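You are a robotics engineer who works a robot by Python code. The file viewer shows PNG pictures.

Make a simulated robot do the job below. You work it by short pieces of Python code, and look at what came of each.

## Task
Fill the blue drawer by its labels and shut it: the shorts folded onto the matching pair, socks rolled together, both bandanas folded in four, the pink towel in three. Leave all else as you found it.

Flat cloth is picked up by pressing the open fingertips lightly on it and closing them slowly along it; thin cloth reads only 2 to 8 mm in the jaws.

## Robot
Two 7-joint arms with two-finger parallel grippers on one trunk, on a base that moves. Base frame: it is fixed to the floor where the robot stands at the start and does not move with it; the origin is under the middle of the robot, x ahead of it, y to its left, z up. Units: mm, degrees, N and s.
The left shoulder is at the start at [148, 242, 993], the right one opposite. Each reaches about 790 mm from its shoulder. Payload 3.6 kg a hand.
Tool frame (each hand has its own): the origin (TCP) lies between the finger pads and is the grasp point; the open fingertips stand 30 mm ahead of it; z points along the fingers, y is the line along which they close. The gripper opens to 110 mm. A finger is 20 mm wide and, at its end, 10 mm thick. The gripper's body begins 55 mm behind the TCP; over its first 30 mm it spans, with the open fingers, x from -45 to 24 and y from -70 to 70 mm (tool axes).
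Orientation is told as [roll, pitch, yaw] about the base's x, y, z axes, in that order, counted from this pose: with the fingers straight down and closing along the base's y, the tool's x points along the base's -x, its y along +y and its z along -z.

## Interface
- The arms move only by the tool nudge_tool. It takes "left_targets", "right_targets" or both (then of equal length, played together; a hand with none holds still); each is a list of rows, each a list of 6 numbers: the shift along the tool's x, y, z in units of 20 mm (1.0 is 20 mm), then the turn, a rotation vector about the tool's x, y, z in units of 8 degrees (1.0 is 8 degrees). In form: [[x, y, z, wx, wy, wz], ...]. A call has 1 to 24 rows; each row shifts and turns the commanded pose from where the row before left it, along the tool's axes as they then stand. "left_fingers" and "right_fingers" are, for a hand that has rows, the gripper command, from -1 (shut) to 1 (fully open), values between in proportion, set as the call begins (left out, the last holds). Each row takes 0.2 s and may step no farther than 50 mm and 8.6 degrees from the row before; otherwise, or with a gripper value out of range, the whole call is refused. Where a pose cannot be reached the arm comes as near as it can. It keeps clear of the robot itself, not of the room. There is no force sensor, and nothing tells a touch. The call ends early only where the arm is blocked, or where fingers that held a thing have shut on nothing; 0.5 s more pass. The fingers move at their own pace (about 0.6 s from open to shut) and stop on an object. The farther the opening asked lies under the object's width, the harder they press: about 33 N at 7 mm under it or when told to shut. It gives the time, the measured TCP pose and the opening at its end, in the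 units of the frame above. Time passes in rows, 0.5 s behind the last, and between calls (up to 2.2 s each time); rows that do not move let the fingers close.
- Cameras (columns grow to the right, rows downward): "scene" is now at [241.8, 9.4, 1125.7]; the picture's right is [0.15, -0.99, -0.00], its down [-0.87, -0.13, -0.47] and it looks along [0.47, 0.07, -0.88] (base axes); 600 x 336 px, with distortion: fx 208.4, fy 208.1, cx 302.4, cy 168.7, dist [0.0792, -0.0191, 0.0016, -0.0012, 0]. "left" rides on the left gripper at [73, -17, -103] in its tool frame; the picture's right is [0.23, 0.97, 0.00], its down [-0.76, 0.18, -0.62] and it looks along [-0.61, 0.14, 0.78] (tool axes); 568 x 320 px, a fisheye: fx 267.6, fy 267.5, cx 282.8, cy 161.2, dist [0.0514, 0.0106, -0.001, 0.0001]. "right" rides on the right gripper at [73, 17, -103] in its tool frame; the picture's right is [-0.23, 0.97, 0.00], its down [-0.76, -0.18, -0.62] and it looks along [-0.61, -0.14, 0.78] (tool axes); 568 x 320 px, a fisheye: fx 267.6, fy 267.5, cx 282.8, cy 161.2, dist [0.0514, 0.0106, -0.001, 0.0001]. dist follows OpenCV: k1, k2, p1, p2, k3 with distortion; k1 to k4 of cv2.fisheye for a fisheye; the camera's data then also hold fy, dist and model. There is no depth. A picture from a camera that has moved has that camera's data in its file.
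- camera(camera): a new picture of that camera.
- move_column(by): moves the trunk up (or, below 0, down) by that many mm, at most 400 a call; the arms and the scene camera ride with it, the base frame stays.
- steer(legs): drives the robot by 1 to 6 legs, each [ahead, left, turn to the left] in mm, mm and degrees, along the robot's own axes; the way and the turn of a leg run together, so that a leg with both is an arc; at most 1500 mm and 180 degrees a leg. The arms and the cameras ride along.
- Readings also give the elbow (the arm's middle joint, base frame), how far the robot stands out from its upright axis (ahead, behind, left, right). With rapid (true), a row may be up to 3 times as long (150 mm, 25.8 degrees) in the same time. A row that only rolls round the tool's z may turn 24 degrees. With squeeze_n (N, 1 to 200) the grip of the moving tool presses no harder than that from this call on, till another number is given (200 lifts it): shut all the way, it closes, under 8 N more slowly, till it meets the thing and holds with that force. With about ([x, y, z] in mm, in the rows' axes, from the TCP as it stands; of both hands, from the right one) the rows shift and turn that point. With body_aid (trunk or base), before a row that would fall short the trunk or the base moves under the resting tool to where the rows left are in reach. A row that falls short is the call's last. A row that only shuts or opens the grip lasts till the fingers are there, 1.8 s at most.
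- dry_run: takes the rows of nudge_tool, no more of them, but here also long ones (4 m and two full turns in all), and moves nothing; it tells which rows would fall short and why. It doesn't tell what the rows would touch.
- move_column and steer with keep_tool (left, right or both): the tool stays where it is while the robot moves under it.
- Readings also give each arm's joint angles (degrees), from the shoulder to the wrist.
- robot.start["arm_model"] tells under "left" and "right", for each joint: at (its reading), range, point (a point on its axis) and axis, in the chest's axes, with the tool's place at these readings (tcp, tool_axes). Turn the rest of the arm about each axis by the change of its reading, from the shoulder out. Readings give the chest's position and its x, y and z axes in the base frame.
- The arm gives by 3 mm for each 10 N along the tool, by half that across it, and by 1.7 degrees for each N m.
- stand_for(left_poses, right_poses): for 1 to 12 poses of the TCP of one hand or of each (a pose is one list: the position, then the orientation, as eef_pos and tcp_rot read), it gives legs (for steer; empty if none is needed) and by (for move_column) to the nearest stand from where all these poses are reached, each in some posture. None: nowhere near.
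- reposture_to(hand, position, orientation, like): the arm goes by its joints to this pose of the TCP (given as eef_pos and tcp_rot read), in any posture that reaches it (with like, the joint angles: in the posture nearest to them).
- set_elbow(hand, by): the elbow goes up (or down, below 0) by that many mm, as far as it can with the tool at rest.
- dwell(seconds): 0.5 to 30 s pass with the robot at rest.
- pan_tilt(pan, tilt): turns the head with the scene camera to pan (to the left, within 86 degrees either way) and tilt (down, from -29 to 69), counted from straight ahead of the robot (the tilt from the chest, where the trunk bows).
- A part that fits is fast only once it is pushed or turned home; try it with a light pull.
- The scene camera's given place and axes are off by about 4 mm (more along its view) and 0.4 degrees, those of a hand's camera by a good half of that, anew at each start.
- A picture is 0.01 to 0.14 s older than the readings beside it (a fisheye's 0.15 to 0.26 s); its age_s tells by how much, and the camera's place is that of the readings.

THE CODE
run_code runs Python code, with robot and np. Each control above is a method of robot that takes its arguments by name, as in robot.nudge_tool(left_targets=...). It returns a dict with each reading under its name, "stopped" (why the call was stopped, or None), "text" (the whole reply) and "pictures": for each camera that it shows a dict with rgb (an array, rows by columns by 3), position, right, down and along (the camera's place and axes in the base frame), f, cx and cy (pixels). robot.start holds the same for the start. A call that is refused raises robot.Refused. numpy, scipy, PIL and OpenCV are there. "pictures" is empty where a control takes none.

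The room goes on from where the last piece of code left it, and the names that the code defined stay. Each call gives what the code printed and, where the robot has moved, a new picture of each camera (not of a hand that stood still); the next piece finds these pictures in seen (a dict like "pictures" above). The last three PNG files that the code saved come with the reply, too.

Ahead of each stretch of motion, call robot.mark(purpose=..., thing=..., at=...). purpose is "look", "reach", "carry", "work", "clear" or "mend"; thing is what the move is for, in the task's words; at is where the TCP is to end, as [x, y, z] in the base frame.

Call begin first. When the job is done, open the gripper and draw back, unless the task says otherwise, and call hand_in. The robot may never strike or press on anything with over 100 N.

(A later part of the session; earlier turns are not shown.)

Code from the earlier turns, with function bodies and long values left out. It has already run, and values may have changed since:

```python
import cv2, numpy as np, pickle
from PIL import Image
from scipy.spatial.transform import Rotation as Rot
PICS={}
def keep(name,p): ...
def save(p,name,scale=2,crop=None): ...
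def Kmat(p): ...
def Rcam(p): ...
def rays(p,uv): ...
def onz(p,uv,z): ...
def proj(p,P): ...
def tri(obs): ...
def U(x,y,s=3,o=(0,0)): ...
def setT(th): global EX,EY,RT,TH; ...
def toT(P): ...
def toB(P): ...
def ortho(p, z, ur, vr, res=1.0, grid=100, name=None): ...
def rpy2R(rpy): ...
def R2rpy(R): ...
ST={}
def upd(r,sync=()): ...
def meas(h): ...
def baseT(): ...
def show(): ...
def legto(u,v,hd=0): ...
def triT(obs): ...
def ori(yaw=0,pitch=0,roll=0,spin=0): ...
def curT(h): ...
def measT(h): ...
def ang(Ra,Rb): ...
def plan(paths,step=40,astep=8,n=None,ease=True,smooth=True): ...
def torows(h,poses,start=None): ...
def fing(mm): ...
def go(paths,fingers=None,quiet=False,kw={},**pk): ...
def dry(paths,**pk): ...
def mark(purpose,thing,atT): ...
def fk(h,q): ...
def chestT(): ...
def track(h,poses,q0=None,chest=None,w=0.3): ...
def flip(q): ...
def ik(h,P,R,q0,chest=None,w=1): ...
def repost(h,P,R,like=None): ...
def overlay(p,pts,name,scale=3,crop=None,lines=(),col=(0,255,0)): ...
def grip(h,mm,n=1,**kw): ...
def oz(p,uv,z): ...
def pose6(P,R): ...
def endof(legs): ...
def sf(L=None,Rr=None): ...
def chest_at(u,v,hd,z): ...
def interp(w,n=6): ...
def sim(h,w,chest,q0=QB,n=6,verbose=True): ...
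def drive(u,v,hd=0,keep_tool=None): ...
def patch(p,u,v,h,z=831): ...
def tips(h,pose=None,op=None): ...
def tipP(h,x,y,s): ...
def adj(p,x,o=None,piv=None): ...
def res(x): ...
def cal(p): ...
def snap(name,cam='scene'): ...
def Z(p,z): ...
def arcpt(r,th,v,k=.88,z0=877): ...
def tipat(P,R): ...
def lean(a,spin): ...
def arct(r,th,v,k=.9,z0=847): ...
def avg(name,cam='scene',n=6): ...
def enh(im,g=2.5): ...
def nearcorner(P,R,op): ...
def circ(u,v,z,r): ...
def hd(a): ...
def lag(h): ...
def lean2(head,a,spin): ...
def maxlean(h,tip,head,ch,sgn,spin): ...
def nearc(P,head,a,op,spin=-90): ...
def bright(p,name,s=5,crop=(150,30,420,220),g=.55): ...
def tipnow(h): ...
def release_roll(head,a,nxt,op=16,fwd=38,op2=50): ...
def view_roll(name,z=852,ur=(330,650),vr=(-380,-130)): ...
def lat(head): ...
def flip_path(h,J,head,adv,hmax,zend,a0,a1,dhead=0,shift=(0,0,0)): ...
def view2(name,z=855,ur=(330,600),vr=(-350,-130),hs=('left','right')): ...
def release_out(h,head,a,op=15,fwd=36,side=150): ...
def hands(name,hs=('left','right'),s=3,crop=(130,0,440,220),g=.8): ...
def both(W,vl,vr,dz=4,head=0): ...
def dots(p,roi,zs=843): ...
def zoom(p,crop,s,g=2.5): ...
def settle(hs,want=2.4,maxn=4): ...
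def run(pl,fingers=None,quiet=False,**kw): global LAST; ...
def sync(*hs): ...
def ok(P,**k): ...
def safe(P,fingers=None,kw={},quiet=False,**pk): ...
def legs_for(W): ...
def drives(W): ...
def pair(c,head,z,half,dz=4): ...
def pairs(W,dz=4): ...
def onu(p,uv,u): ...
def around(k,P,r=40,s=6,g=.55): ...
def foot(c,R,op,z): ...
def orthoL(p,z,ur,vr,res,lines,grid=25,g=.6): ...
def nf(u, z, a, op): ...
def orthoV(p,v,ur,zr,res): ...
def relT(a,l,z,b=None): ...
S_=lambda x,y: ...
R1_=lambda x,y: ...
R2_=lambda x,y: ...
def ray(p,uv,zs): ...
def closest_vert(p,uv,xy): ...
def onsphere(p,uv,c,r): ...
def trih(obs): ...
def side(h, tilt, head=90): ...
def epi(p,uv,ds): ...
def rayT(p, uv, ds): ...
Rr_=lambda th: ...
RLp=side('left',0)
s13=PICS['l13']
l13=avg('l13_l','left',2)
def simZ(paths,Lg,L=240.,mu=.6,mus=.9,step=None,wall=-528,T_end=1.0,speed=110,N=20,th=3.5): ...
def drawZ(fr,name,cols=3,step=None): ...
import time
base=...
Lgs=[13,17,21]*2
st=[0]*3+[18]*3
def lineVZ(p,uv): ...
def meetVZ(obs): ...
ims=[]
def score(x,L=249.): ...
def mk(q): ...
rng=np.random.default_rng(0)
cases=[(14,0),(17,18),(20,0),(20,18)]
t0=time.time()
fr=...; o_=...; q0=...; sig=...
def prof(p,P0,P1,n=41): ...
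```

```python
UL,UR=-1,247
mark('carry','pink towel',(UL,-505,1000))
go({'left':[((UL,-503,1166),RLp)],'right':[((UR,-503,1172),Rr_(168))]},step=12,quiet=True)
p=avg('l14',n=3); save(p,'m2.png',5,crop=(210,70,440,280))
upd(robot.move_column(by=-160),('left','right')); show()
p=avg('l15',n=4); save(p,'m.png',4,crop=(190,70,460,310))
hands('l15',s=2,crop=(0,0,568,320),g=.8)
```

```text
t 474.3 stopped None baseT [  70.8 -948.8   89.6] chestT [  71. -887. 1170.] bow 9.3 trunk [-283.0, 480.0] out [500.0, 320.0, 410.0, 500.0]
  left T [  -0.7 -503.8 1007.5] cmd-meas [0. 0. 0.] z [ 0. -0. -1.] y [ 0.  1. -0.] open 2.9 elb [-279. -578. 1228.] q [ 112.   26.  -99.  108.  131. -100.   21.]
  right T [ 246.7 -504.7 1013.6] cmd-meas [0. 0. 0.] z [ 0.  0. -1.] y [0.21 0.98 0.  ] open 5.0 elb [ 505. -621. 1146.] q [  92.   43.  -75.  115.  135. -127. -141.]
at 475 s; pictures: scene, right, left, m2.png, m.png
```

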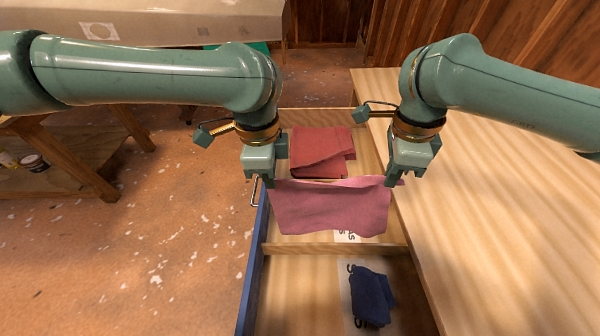

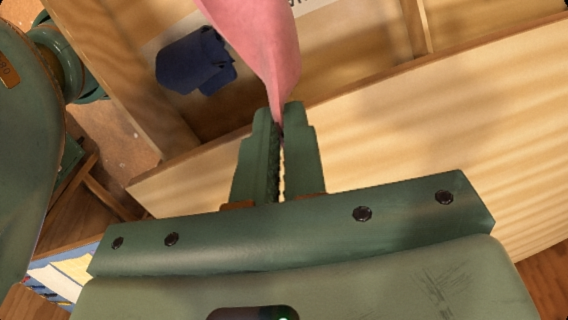

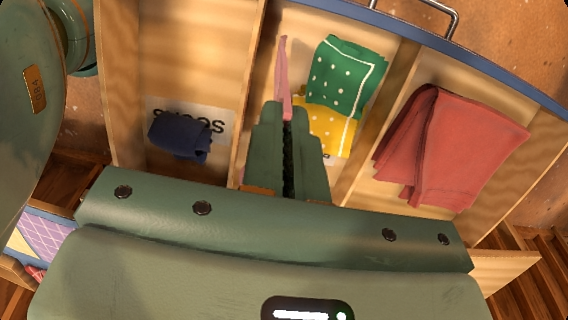

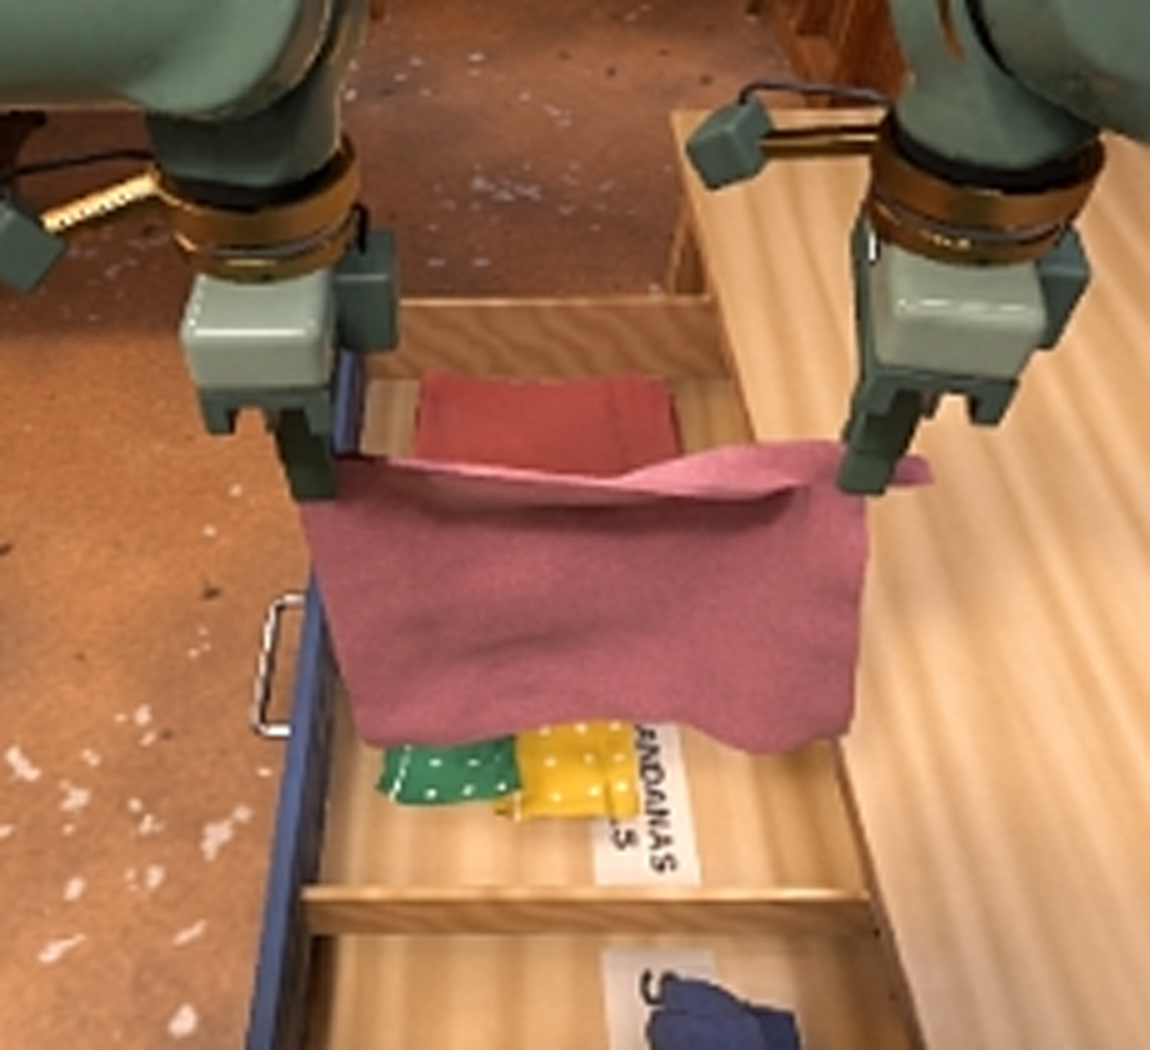

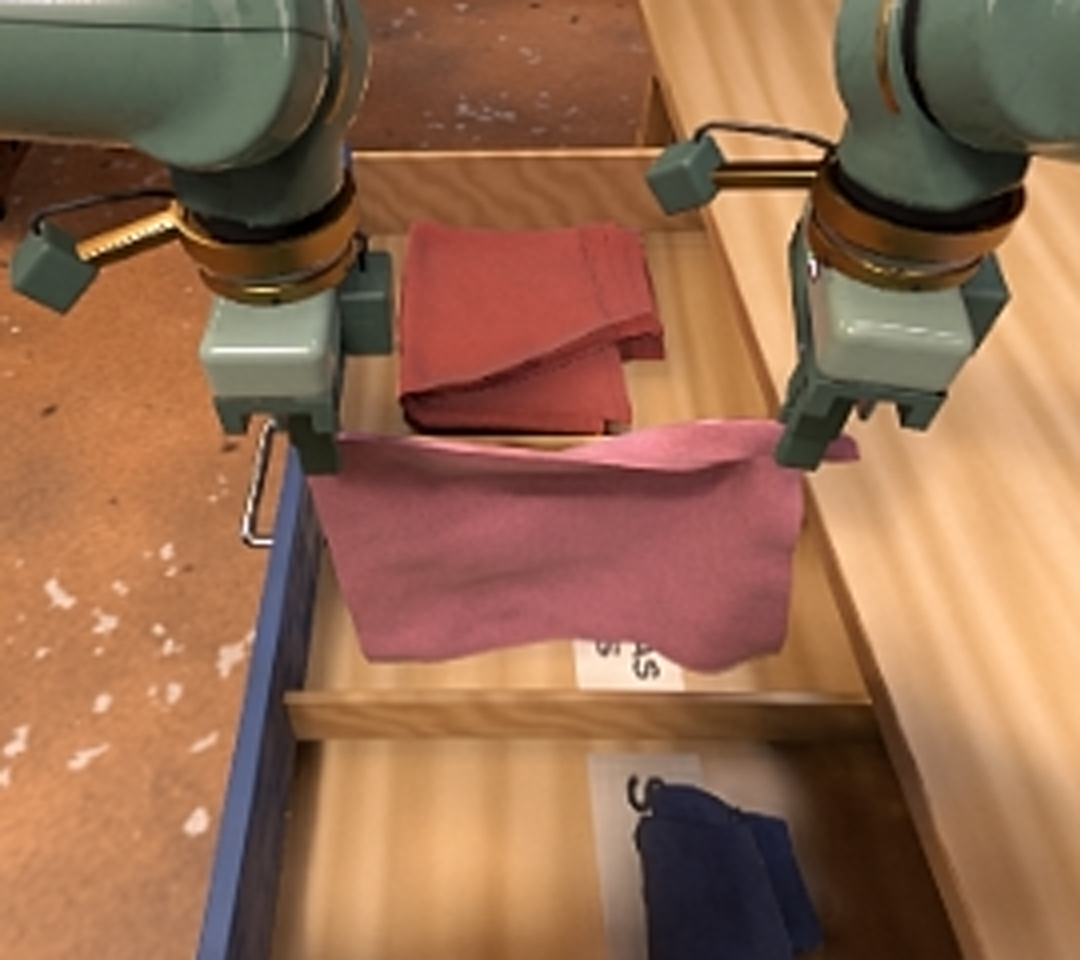

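```python
def zz(W,th=168,ul=None,ur=None):
    out={'left':[],'right':[]}
    for w in W:
        v,z,a=w[:3]; t=w[3] if len(w)>3 else th
        T_=Rot.from_rotvec(np.radians(-a)*np.array([1.,0,0])).as_matrix()   # a>0: fingers point to -v
        out['left'].append(tipat((UL if ul is None else ul,v,698+z),T_@RLp)); out['right'].append(tipat((UR if ur is None else ur,v,703+z),T_@Rr_(t)))
    return out
print(zz([(-458,40,15)])['left'][0][1][:,2])
S1_=[(-530,262,0),(-529,248,0),(-498,235,0),(-435,179,0)]
S2_=[(-482,155,0),(-531,105,0)]
S3_=[(-502,70,5,164),(-458,40,15,158)]
P=zz(S1_+S2_+S3_)
o=sim('right',[curT('right')]+P['right'],chestT(),q0=ST['right_joint angles'])
dry(P,step=20)
```

```text
[ 0.    -0.259 -0.966]
    right [  96.   43.  -80.  115.  134. -122. -144.] err 0.0 0.0 elb [ 507. -623. 1160.]
    right [  94.   45.  -81.  121.  131. -119. -142.] err 0.0 0.0 elb [ 516. -631. 1151.]
    right [  92.   45.  -81.  121.  128. -118. -143.] err 0.0 0.0 elb [ 516. -632. 1141.]
    right [  88.   43.  -79.  114.  125. -120. -148.] err 0.0 0.0 elb [ 505. -625. 1126.]
    right [  77.   35.  -71.   96.  114. -120. -160.] err 0.0 0.0 elb [ 472. -615. 1074.]
    right [  71.   39.  -71.  107.  110. -119. -155.] err 0.0 0.0 elb [ 490. -637. 1054.]
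    right [  63.   43.  -74.  115.  100. -113. -153.] err 0.0 0.0 elb [ 504. -664. 1028.]
    right [  62.   37.  -73.  100.  101. -111. -159.] err 0.0 0.0 elb [ 480. -653. 1014.]
    right [  62.   25.  -68.   73.  107. -118. -166.] err 0.0 0.0 elb [ 421. -628.  999.]
rows 21 every row is in reach
at 475 s; pictures: scene
```

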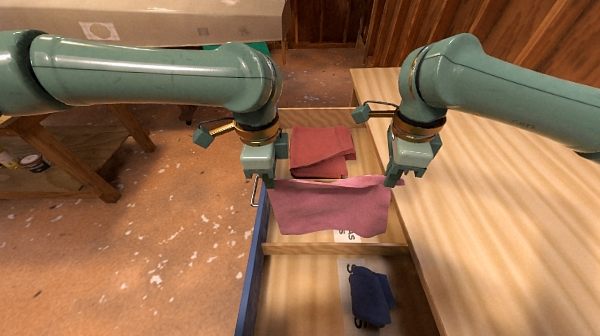

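```python
mark('work','pink towel',(UL,-435,907))
go(zz(S1_),step=16)
p=avg('l16',n=4); save(p,'m.png',4,crop=(190,90,460,310))
hands('l16',s=2,crop=(100,0,468,240),g=.8)
```

```text
t 477.8 stopped None baseT [  70.8 -948.8   89.6] chestT [  72. -886. 1170.] bow 9.4 trunk [-283.0, 480.0] out [570.0, 320.0, 390.0, 470.0]
  left T [  -1.3 -434.   905.8] cmd-meas [ 0.3 -1.   1.2] z [-0.01 -0.   -1.  ] y [ 0.  1. -0.] open 2.9 elb [-253. -564. 1153.] q [  98.   21. -101.   89.  117.  -95.    7.]
  right T [ 247.1 -434.   910.5] cmd-meas [-0.1 -1.   1.5] z [-0. -0. -1.] y [ 0.21  0.98 -0.  ] open 5.0 elb [ 471. -615. 1071.] q [  76.   35.  -70.   96.  114. -121. -160.]
at 478 s; pictures: scene, right, left, m.png, v1.png
```

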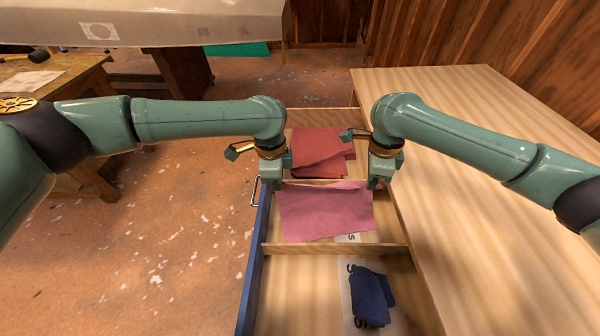

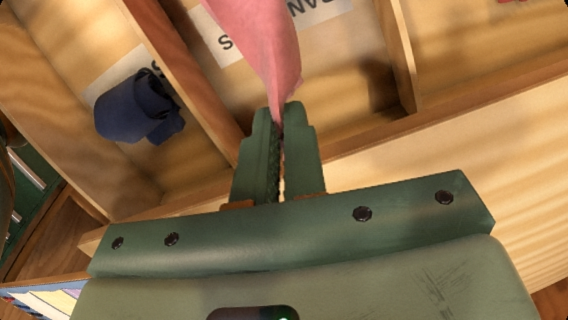

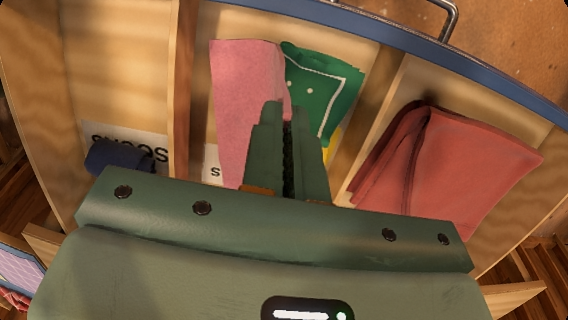

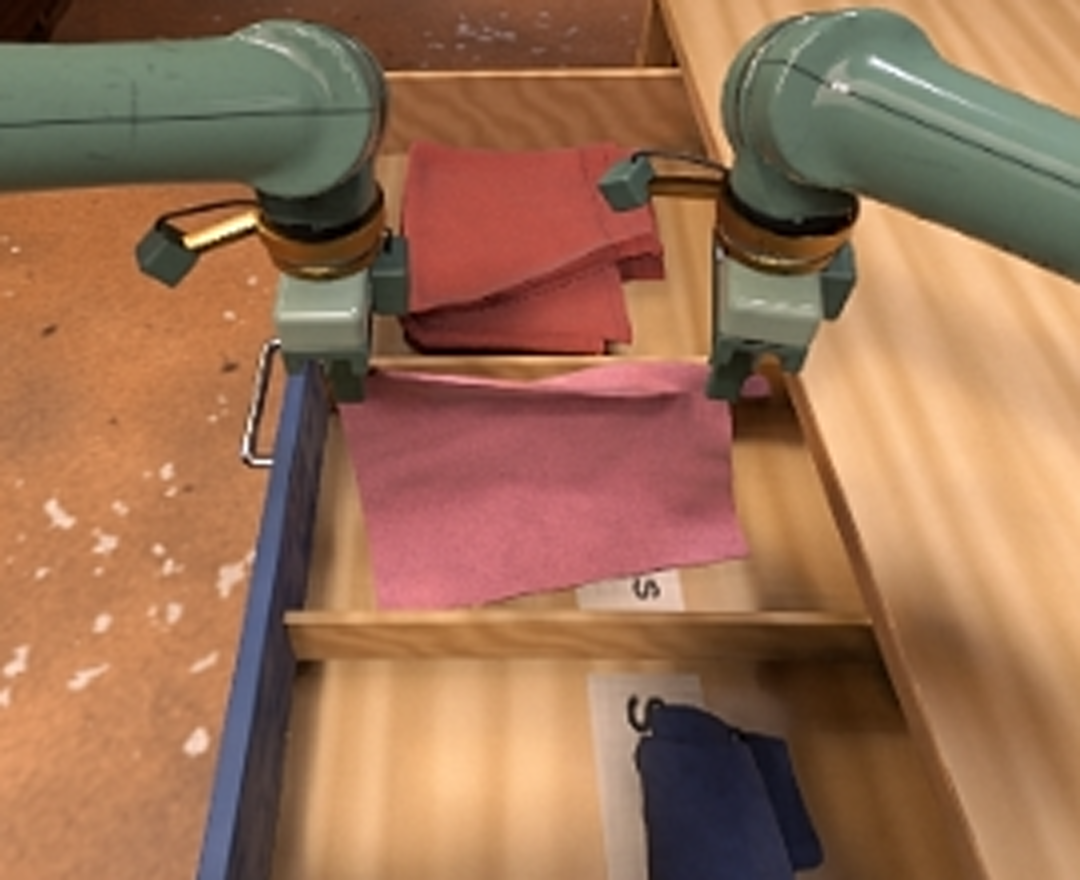

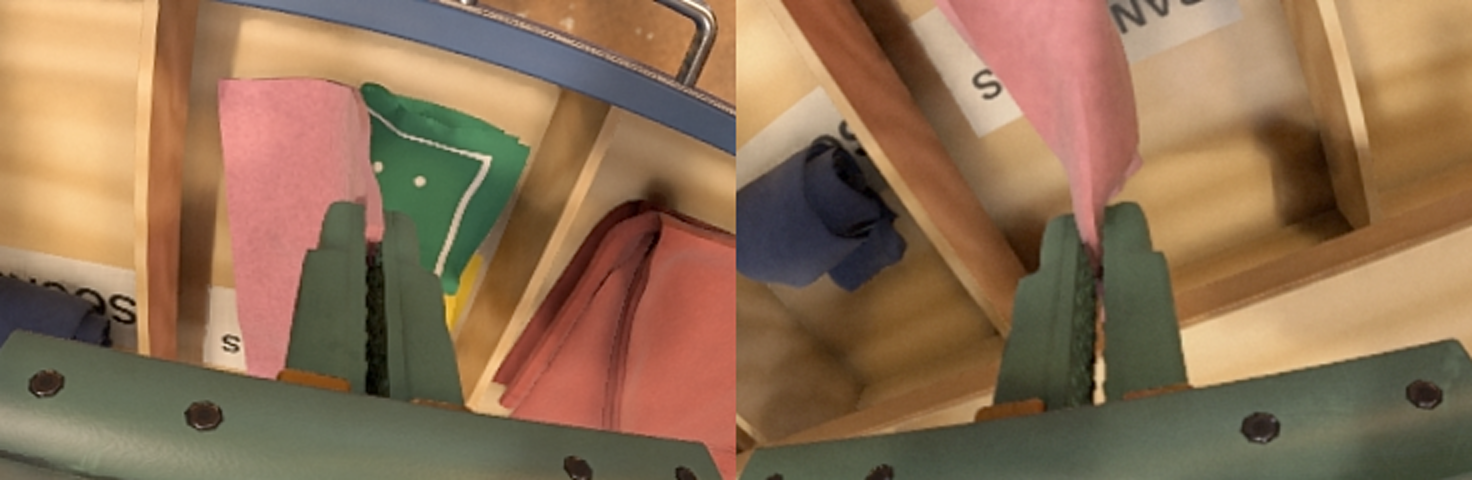

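```python
s16=PICS['l16']
print(oz(s16,[U(378,608,4,(190,90)),U(750,554,4,(190,90)),U(578,586,4,(190,90))],703))
print(oz(PICS['l16_l'],[U(219,80,2,(100,0))],703))
save(np.concatenate([orthoL(p_,703,(-50,340),(-560,-320),.5,[],g=1) for p_ in (s16,PICS['l16_l'],PICS['l16_r'])],1),'o1.png',1)
```

```text
[[  10.7 -512.3  703. ]
 [ 302.  -468.8  703. ]
 [ 164.2 -495.7  703. ]]
[[   6.5 -518.3  703. ]]
at 478 s; pictures: o1.png
```

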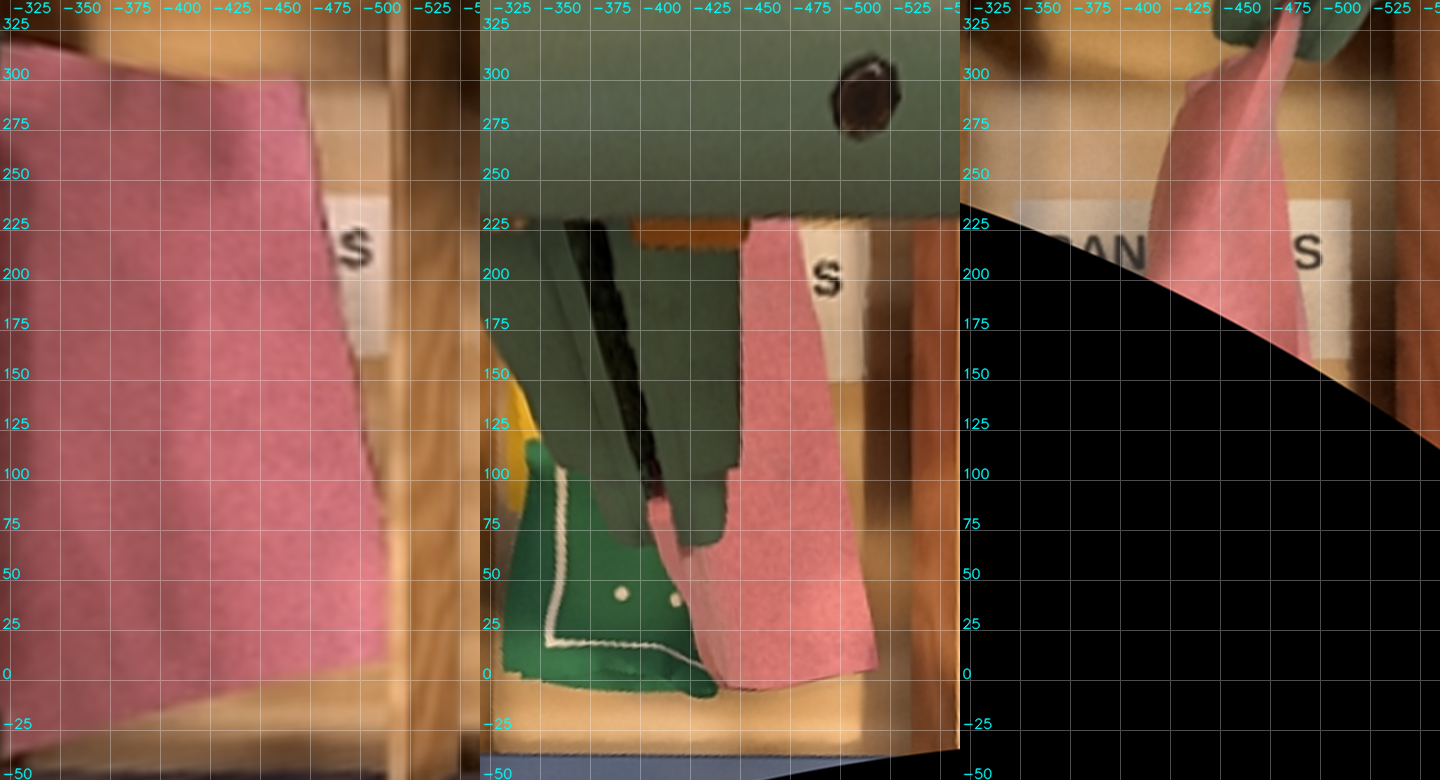

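```python
WL=[(-522,256,0),(-522,249,0),(-492,236,0),(-429,179,0),(-452,170,0),(-476,155,0),(-502,132,0),(-524,105,0),(-515,86,2),(-496,70,5),(-474,54,10),(-452,40,15)]
cases=[(15,0),(18,0),(21,0),(18,18)]
fr=simZ([WL]*4,[c_[0] for c_ in cases],L=249.,step=[c_[1] for c_ in cases],speed=110,T_end=.5)
for j in range(len(WL)):
    row=[]
    for k in range(4):
        x=fr[j,k]; P_=x[5]*.6+x[6]*.4; d_=x[6]-x[5]; row.append((int(P_[0]),int(P_[1]),int(np.degrees(np.arctan2(-d_[0],-d_[1])))))
    print(WL[j],row)
x=fr[-1]; print([(x[k,5]*.6+x[k,6]*.4).round().tolist() for k in range(4)]); drawZ(fr,'o1.png',2,[c_[1] for c_ in cases])
```

```text
(-522, 256, 0) [(-522, 213, 0), (-522, 213, 0), (-522, 213, 0), (-522, 213, 0)]
(-522, 249, 0) [(-522, 207, 0), (-522, 207, 0), (-522, 207, 0), (-522, 207, 0)]
(-492, 236, 0) [(-498, 194, 2), (-499, 194, 10), (-499, 193, 6), (-499, 194, 10)]
(-429, 179, 0) [(-431, 136, 3), (-431, 136, 3), (-430, 136, 2), (-430, 136, 0)]
(-452, 170, 0) [(-448, 127, -5), (-448, 127, -5), (-447, 127, -7), (-446, 127, -9)]
(-476, 155, 0) [(-468, 113, -11), (-467, 113, -13), (-466, 113, -15), (-465, 113, -17)]
(-502, 132, 0) [(-493, 90, -13), (-492, 90, -16), (-490, 91, -20), (-491, 90, -20)]
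(-524, 105, 0) [(-517, 63, -10), (-515, 63, -14), (-513, 64, -21), (-516, 63, -14)]
(-515, 86, 2) [(-520, 43, 11), (-520, 43, 4), (-513, 43, -2), (-523, 44, 10)]
(-496, 70, 5) [(-514, 33, 49), (-517, 33, 35), (-514, 32, 22), (-515, 34, 45)]
(-474, 54, 10) [(-503, 25, 71), (-506, 28, 68), (-507, 29, 54), (-506, 29, 72)]
(-452, 40, 15) [(-481, 14, 92), (-486, 21, 95), (-490, 26, 87), (-489, 22, 91)]
[[-473.0, 9.0], [-490.0, 17.0], [-493.0, 25.0], [-492.0, 26.0]]
at 478 s; pictures: o1.png
```

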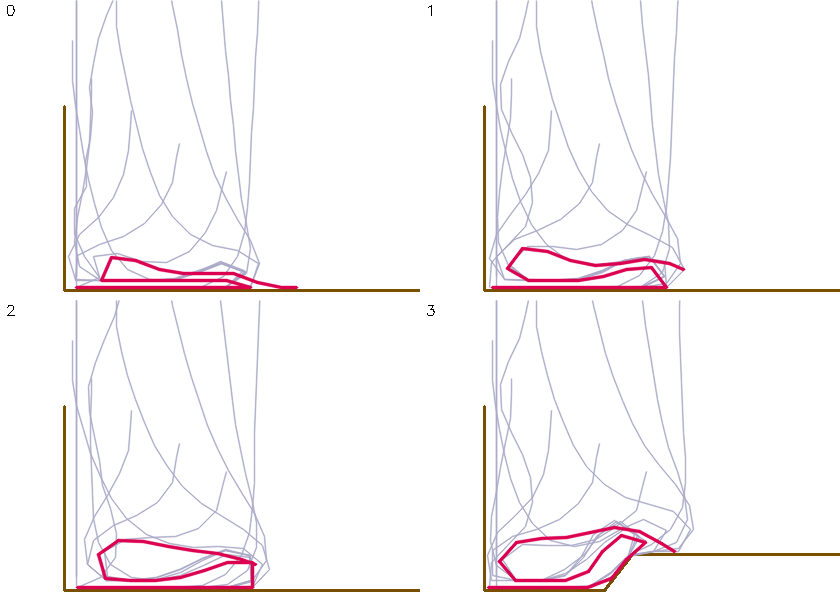

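```python
UL,UR=2,247; DV=-6
def Tl(a): return Rot.from_rotvec(np.radians(-a)*np.array([1.,0,0])).as_matrix()
def z2(W):
    return {'left':[tipat((UL,l[0]+DV,694+l[1]),Tl(l[2])@RLp) for l,r in W],'right':[tipat((UR,r[0]+DV,699+r[1]),Tl(r[2])@Rr_(r[3])) for l,r in W]}
M0=[((-480,238,0),(-482,222,0,168)),((-523,266,0),(-524,226,0,168))]
M1=[((-523,250,0),(-523,208,0,168)),((-492,236,0),(-494,194,0,168)),((-429,179,0),(-431,137,0,168))]
M2=[((-476,155,0),(-467,113,-6,168)),((-502,132,0),(-492,90,-6,168)),((-524,105,0),(-511,63,0,166))]
M3=[((-515,86,2),(-514,45,12,160)),((-496,70,5),(-512,35,26,155)),((-474,54,10),(-503,30,36,150)),((-452,40,15),(-488,28,42,148))]
P=z2(M0+M1+M2+M3)
o=sim('right',[curT('right')]+P['right'],chestT(),q0=ST['right_joint angles'])
dry(P,step=20)
```

```text
right [  74.   34.  -67.   97.  114. -125. -158.] err 0.0 0.0 elb [ 468. -618. 1061.]
    right [  81.   41.  -72.  111.  123. -125. -147.] err 0.0 0.0 elb [ 498. -626. 1095.]
    right [  84.   45.  -77.  121.  123. -121. -142.] err 0.0 0.0 elb [ 515. -635. 1110.]
    right [  82.   45.  -78.  121.  119. -118. -144.] err 0.0 0.0 elb [ 515. -637. 1103.]
    right [  80.   42.  -76.  114.  117. -118. -150.] err 0.0 0.0 elb [ 504. -632. 1090.]
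    right [  71.   34.  -70.   95.  106. -116. -164.] err 0.0 0.0 elb [ 467. -625. 1044.]
    right [  64.   39.  -71.  108.   94. -111. -160.] err 0.0 0.0 elb [ 491. -652. 1026.]
    right [  63.   42.  -76.  111.   89. -105. -158.] err 0.0 0.0 elb [ 500. -661. 1025.]
    right [  63.   41.  -79.  107.   92. -103. -159.] err 0.0 0.0 elb [ 496. -660. 1020.]
    right [  62.   35.  -77.   95.  105. -109. -158.] err 0.0 0.0 elb [ 472. -650. 1009.]
    right [  61.   27.  -72.   76.  119. -123. -157.] err 0.0 0.0 elb [ 432. -636.  994.]
    right [  62.   18.  -69.   56.  127. -135. -154.] err 0.0 0.0 elb [ 385. -620.  990.]
    right [  65.    7.  -63.   31.  125. -143. -160.] err 0.0 0.0 elb [ 324. -604. 1000.]
rows 27 every row is in reach
at 478 s; pictures: scene
```

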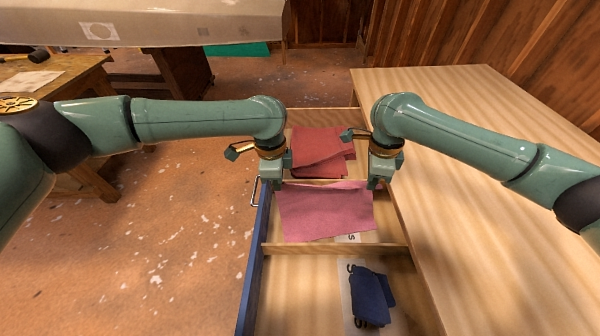

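```python
mark('mend','pink towel',(UL,-435,903))
go(z2(M0+M1),step=18)
s17=avg('l17',n=4); save(s17,'m.png',4,crop=(190,90,460,310))
hands('l17',s=2,crop=(100,0,468,240),g=.8)
save(np.concatenate([orthoL(p_,703,(-50,340),(-560,-320),.5,[],g=1) for p_ in (s17,PICS['l17_l'],PICS['l17_r'])],1),'o1.png',1)
```

```text
t 481.9 stopped None baseT [  70.8 -948.8   89.6] chestT [  72. -886. 1170.] bow 9.4 trunk [-283.0, 480.0] out [570.0, 320.0, 390.0, 470.0]
  left T [   2.  -434.2  901.1] cmd-meas [ 0.  -0.8  1.9] z [-0.01 -0.   -1.  ] y [ 0.  1. -0.] open 2.9 elb [-250. -563. 1150.] q [  97.   20. -101.   88.  116.  -94.    7.]
  right T [ 246.9 -436.   864.3] cmd-meas [ 0.1 -1.   1.7] z [-0. -0. -1.] y [ 0.21  0.98 -0.  ] open 5.0 elb [ 467. -624. 1045.] q [  71.   34.  -70.   94.  106. -116. -164.]
at 482 s; pictures: scene, right, left, m.png, v1.png, o1.png
```

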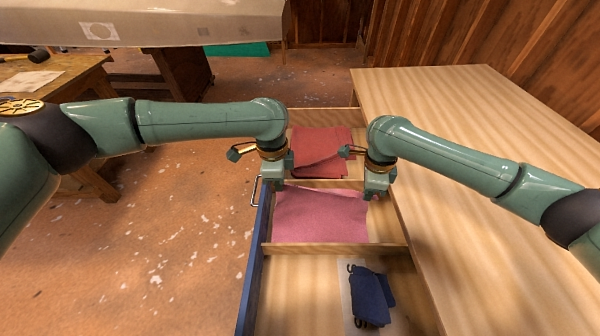

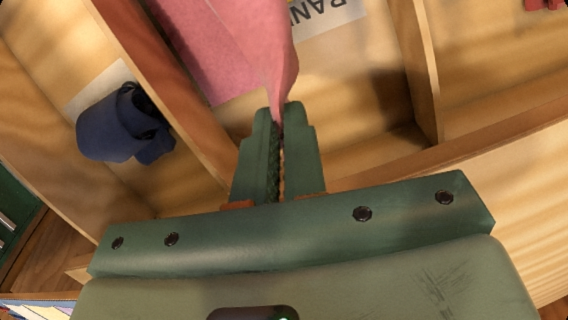

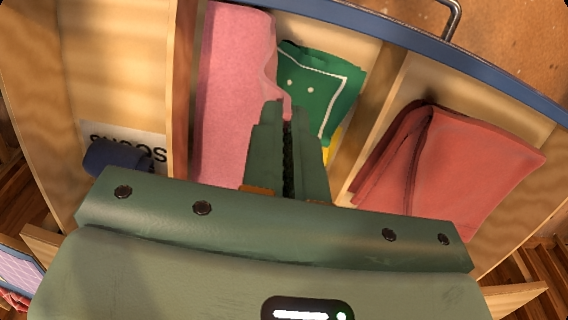

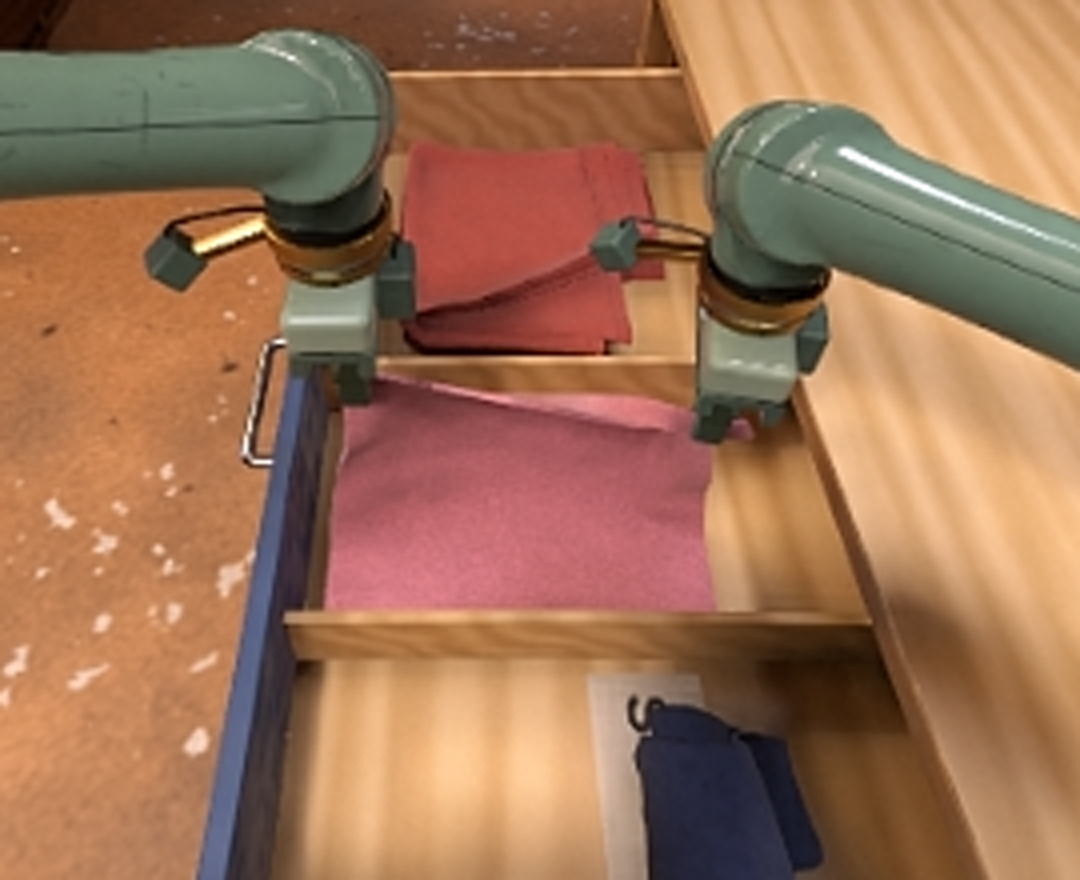

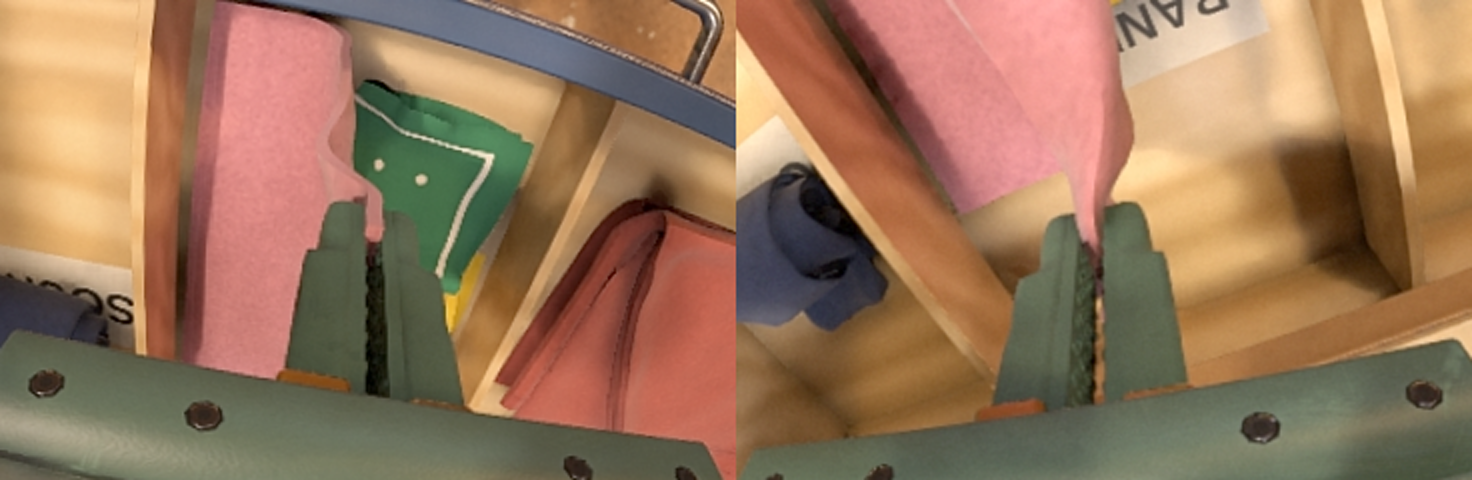

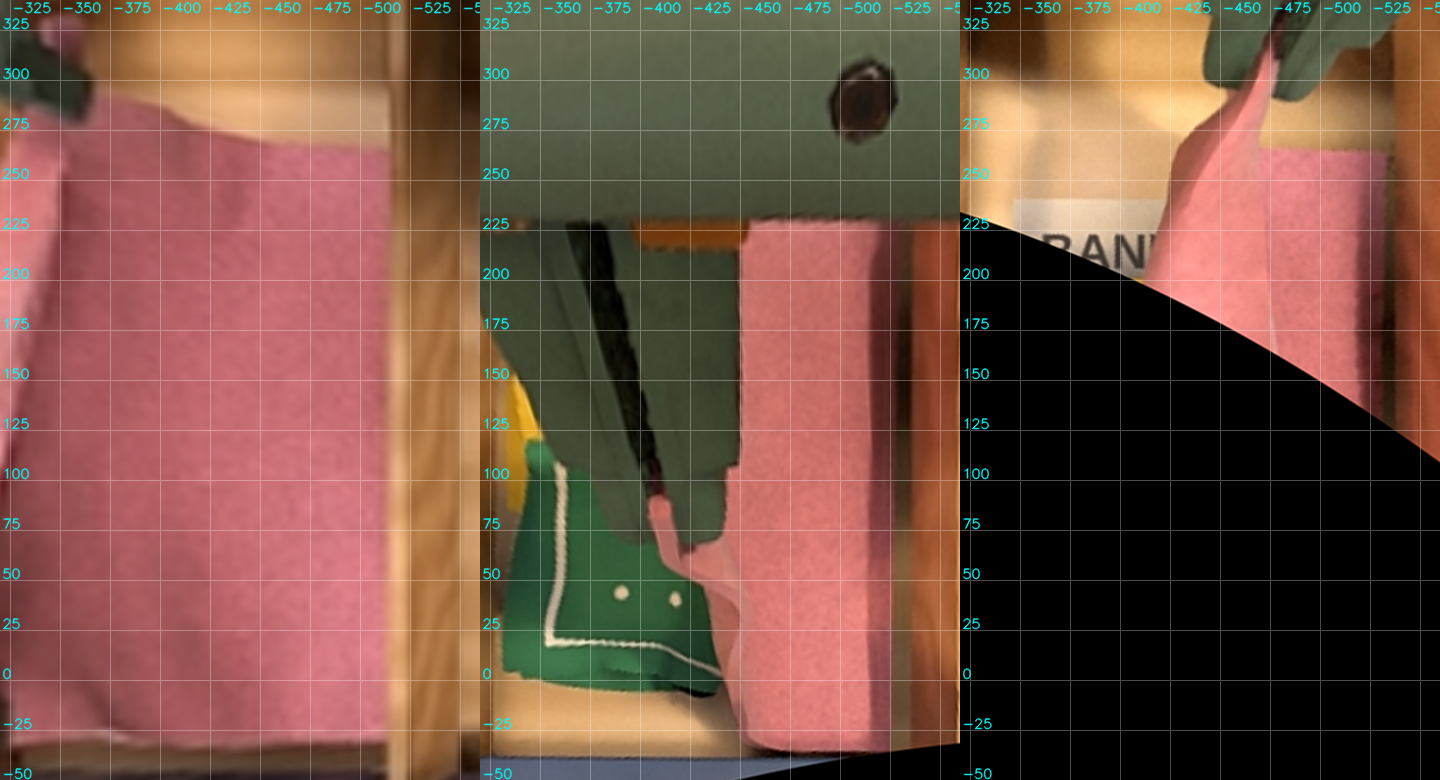

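```python
RLq=side('left',-6)
def z3(W,uls):
    return {'left':[tipat((ul,l[0]+DV,694+l[1]),Tl(l[2])@RLq) for (l,r),ul in zip(W,uls)],'right':[tipat((ul+245,r[0]+DV,699+r[1]),Tl(r[2])@Rr_(r[3])) for (l,r),ul in zip(W,uls)]}
mark('work','pink towel',(-12,-530,829))
safe(z3(M2,[-8,-13,-14]),step=15)
s18=avg('l18',n=4); save(s18,'m.png',4,crop=(190,90,460,310))
hands('l18',s=2,crop=(100,0,468,240),g=.8)
```

```text
rows 10 every row is in reach
t 484.6 stopped None baseT [  70.8 -948.8   89.6] chestT [  71. -886. 1170.] bow 9.4 trunk [-283.0, 480.0] out [490.0, 320.0, 400.0, 480.0]
  left T [ -11.6 -528.7  826.6] cmd-meas [ 0.8 -1.3  2.2] z [-0.1   0.   -0.99] y [0. 1. 0.] open 2.9 elb [-260. -569. 1119.] q [  92.   22. -110.  106.  103.  -91.   24.]
  right T [ 230.4 -516.4  790.7] cmd-meas [ 0.6 -0.6  1.3] z [-0. -0. -1.] y [ 0.24  0.97 -0.01] open 5.0 elb [ 481. -661. 1002.] q [  59.   37.  -74.  106.   92. -108. -157.]
at 485 s; pictures: scene, right, left, m.png, v1.png
```

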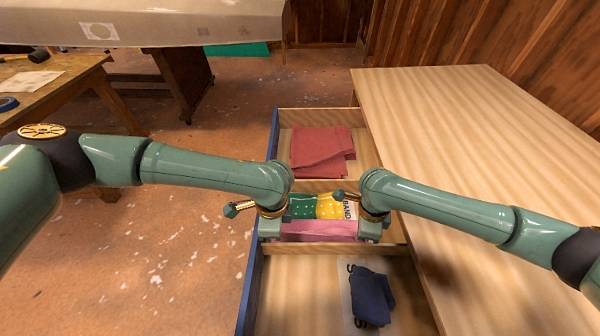

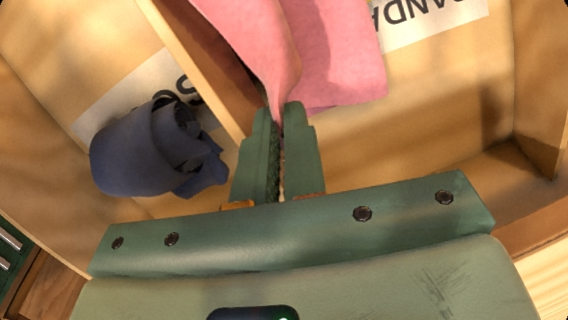

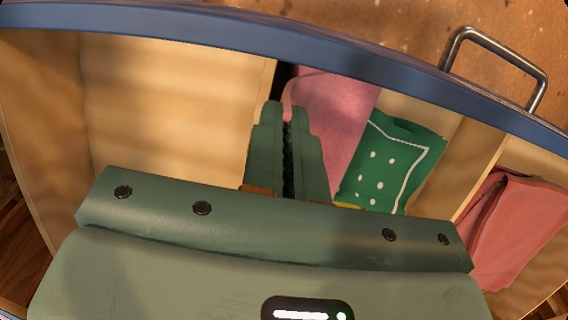

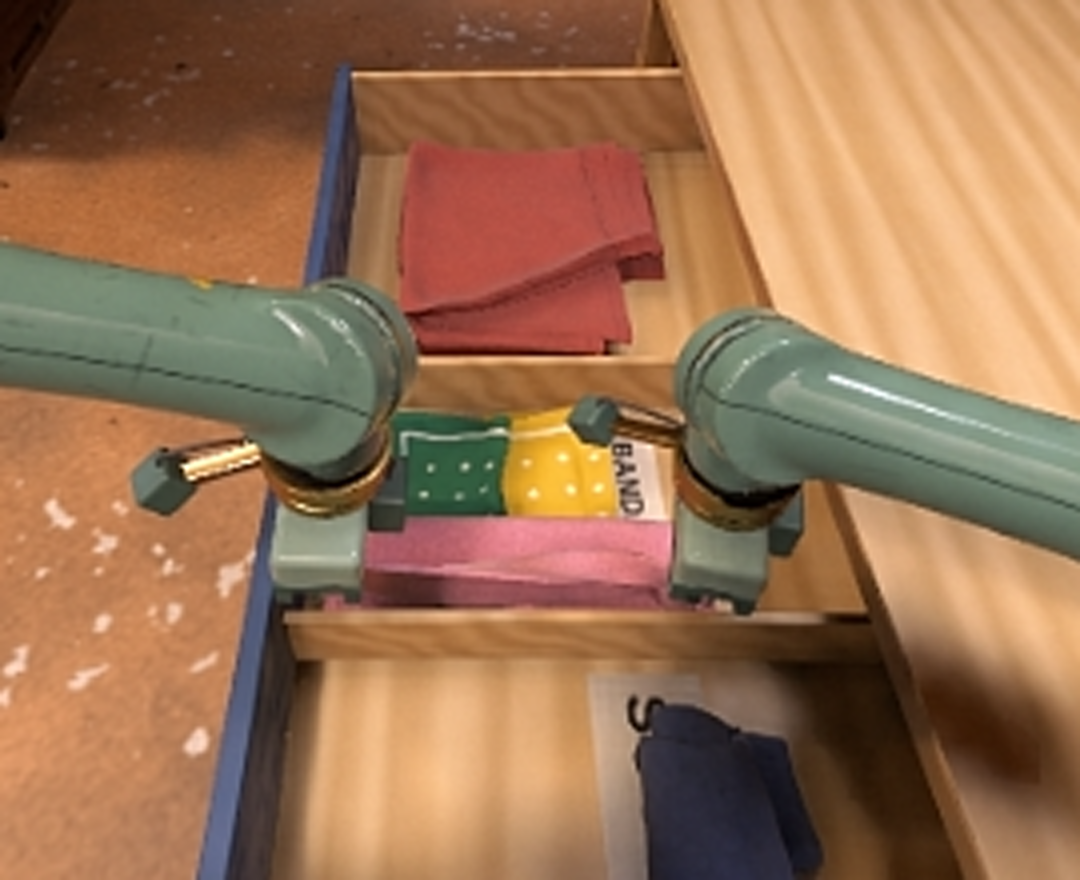

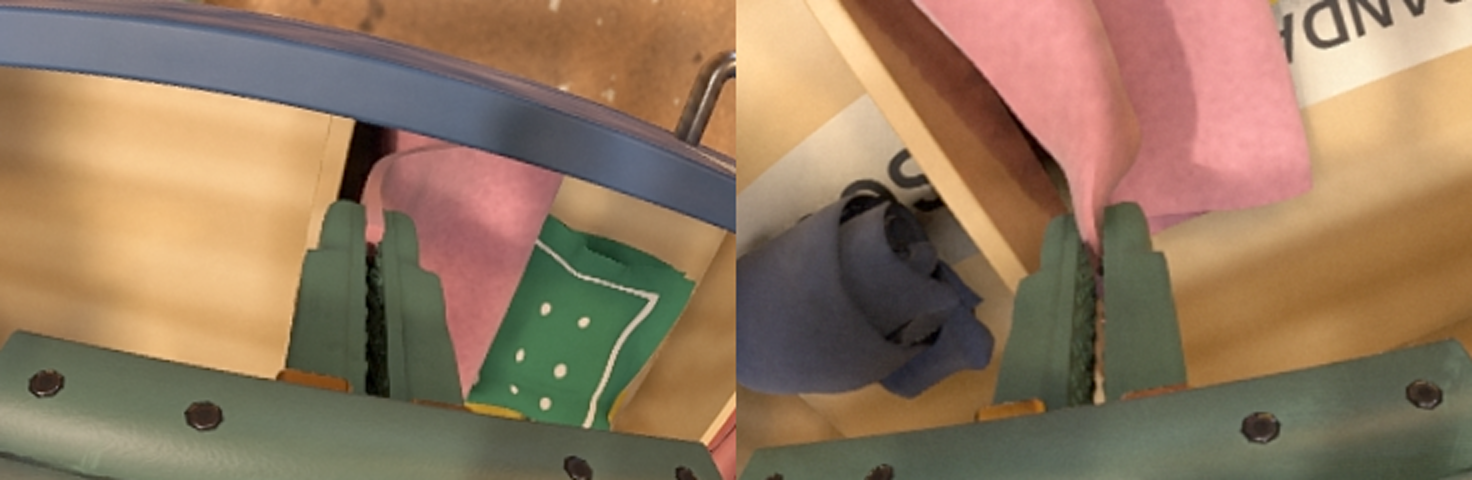

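```python
save(np.concatenate([orthoL(p_,718,(-50,340),(-560,-320),.5,[],g=1) for p_ in (s18,PICS['l18_l'],PICS['l18_r'])],1),'o1.png',1)
print(meetVZ([(s18,U(640,519,4,(190,90))),(PICS['l18_r'],U(1290,110,2,(100-368,0)))]),meetVZ([(s18,U(420,517,4,(190,90))),(PICS['l18_l'],U(515,285,2,(100,0)))]))
```

```text
[-448.4  720.4] [-446.7  721.1]
at 485 s; pictures: o1.png
```

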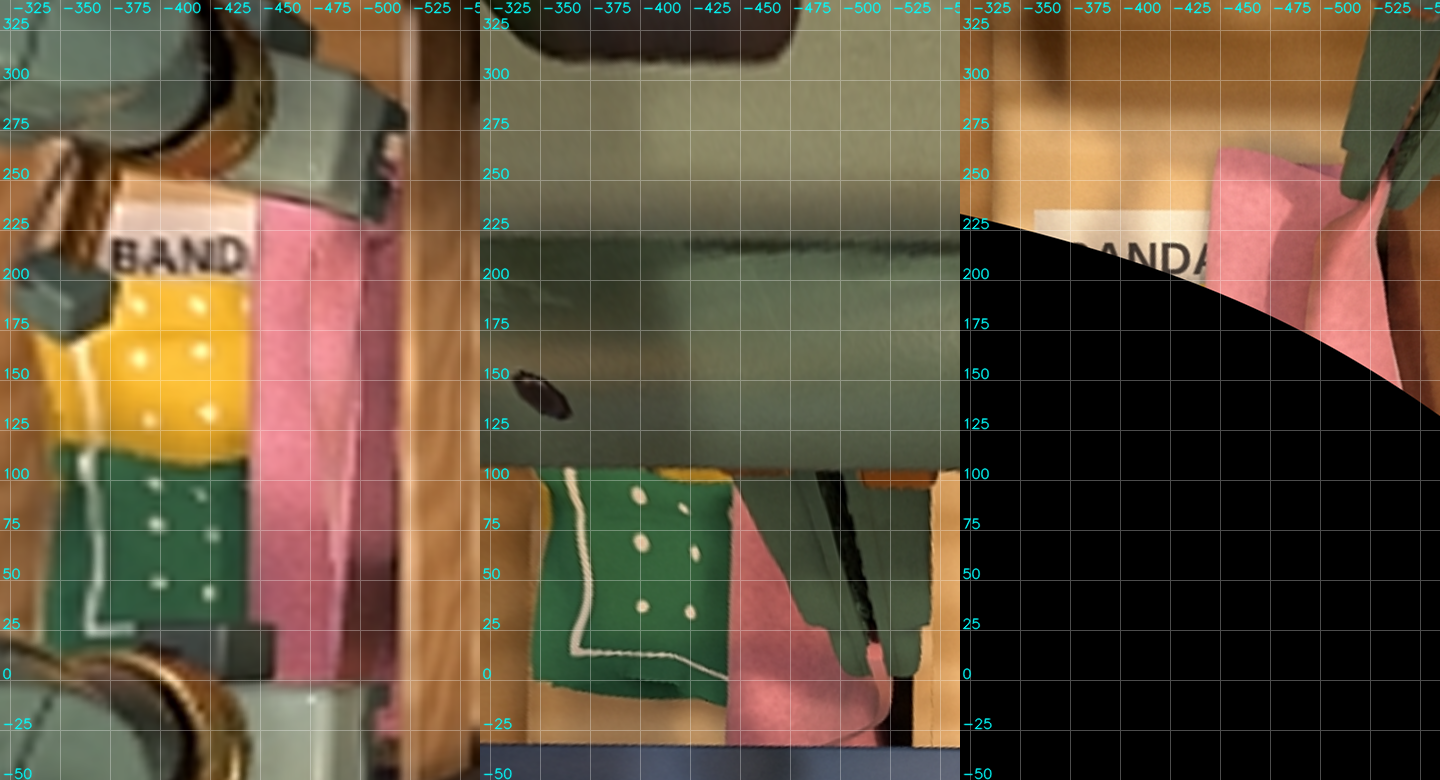

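```python
M3=[((-516,86,2),(-513,46,12,160)),((-497,70,5),(-512,36,24,155)),((-474,54,12),(-503,31,33,151)),((-452,40,20),(-488,29,39,149))]
mark('work','pink towel',(-12,-450,762))
safe(z3(M3,[-14]*4),step=13,astep=6)
s19=avg('l19',n=4); save(s19,'m.png',5,crop=(220,120,420,280))
hands('l19',s=2,crop=(100,0,468,240),g=.8)
```

```text
rows 11 every row is in reach
t 487.4 stopped None baseT [  70.8 -948.8   89.6] chestT [  71. -886. 1170.] bow 9.4 trunk [-283.0, 480.0] out [640.0, 320.0, 320.0, 340.0]
  left T [ -11.5 -446.9  760.5] cmd-meas [ 0.6 -0.9  1.5] z [-0.11 -0.34 -0.93] y [-0.    0.94 -0.34] open 2.9 elb [-175. -573. 1057.] q [  80.    6. -103.   53.  126. -102.  -12.]
  right T [ 230.3 -474.4  750.5] cmd-meas [ 0.7 -0.7  0.8] z [ 0.   -0.63 -0.78] y [ 0.51  0.67 -0.54] open 5.0 elb [ 341. -598. 1010.] q [  68.   10.  -79.   39.  133. -131. -163.]
at 487 s; pictures: scene, right, left, m.png, v1.png
```

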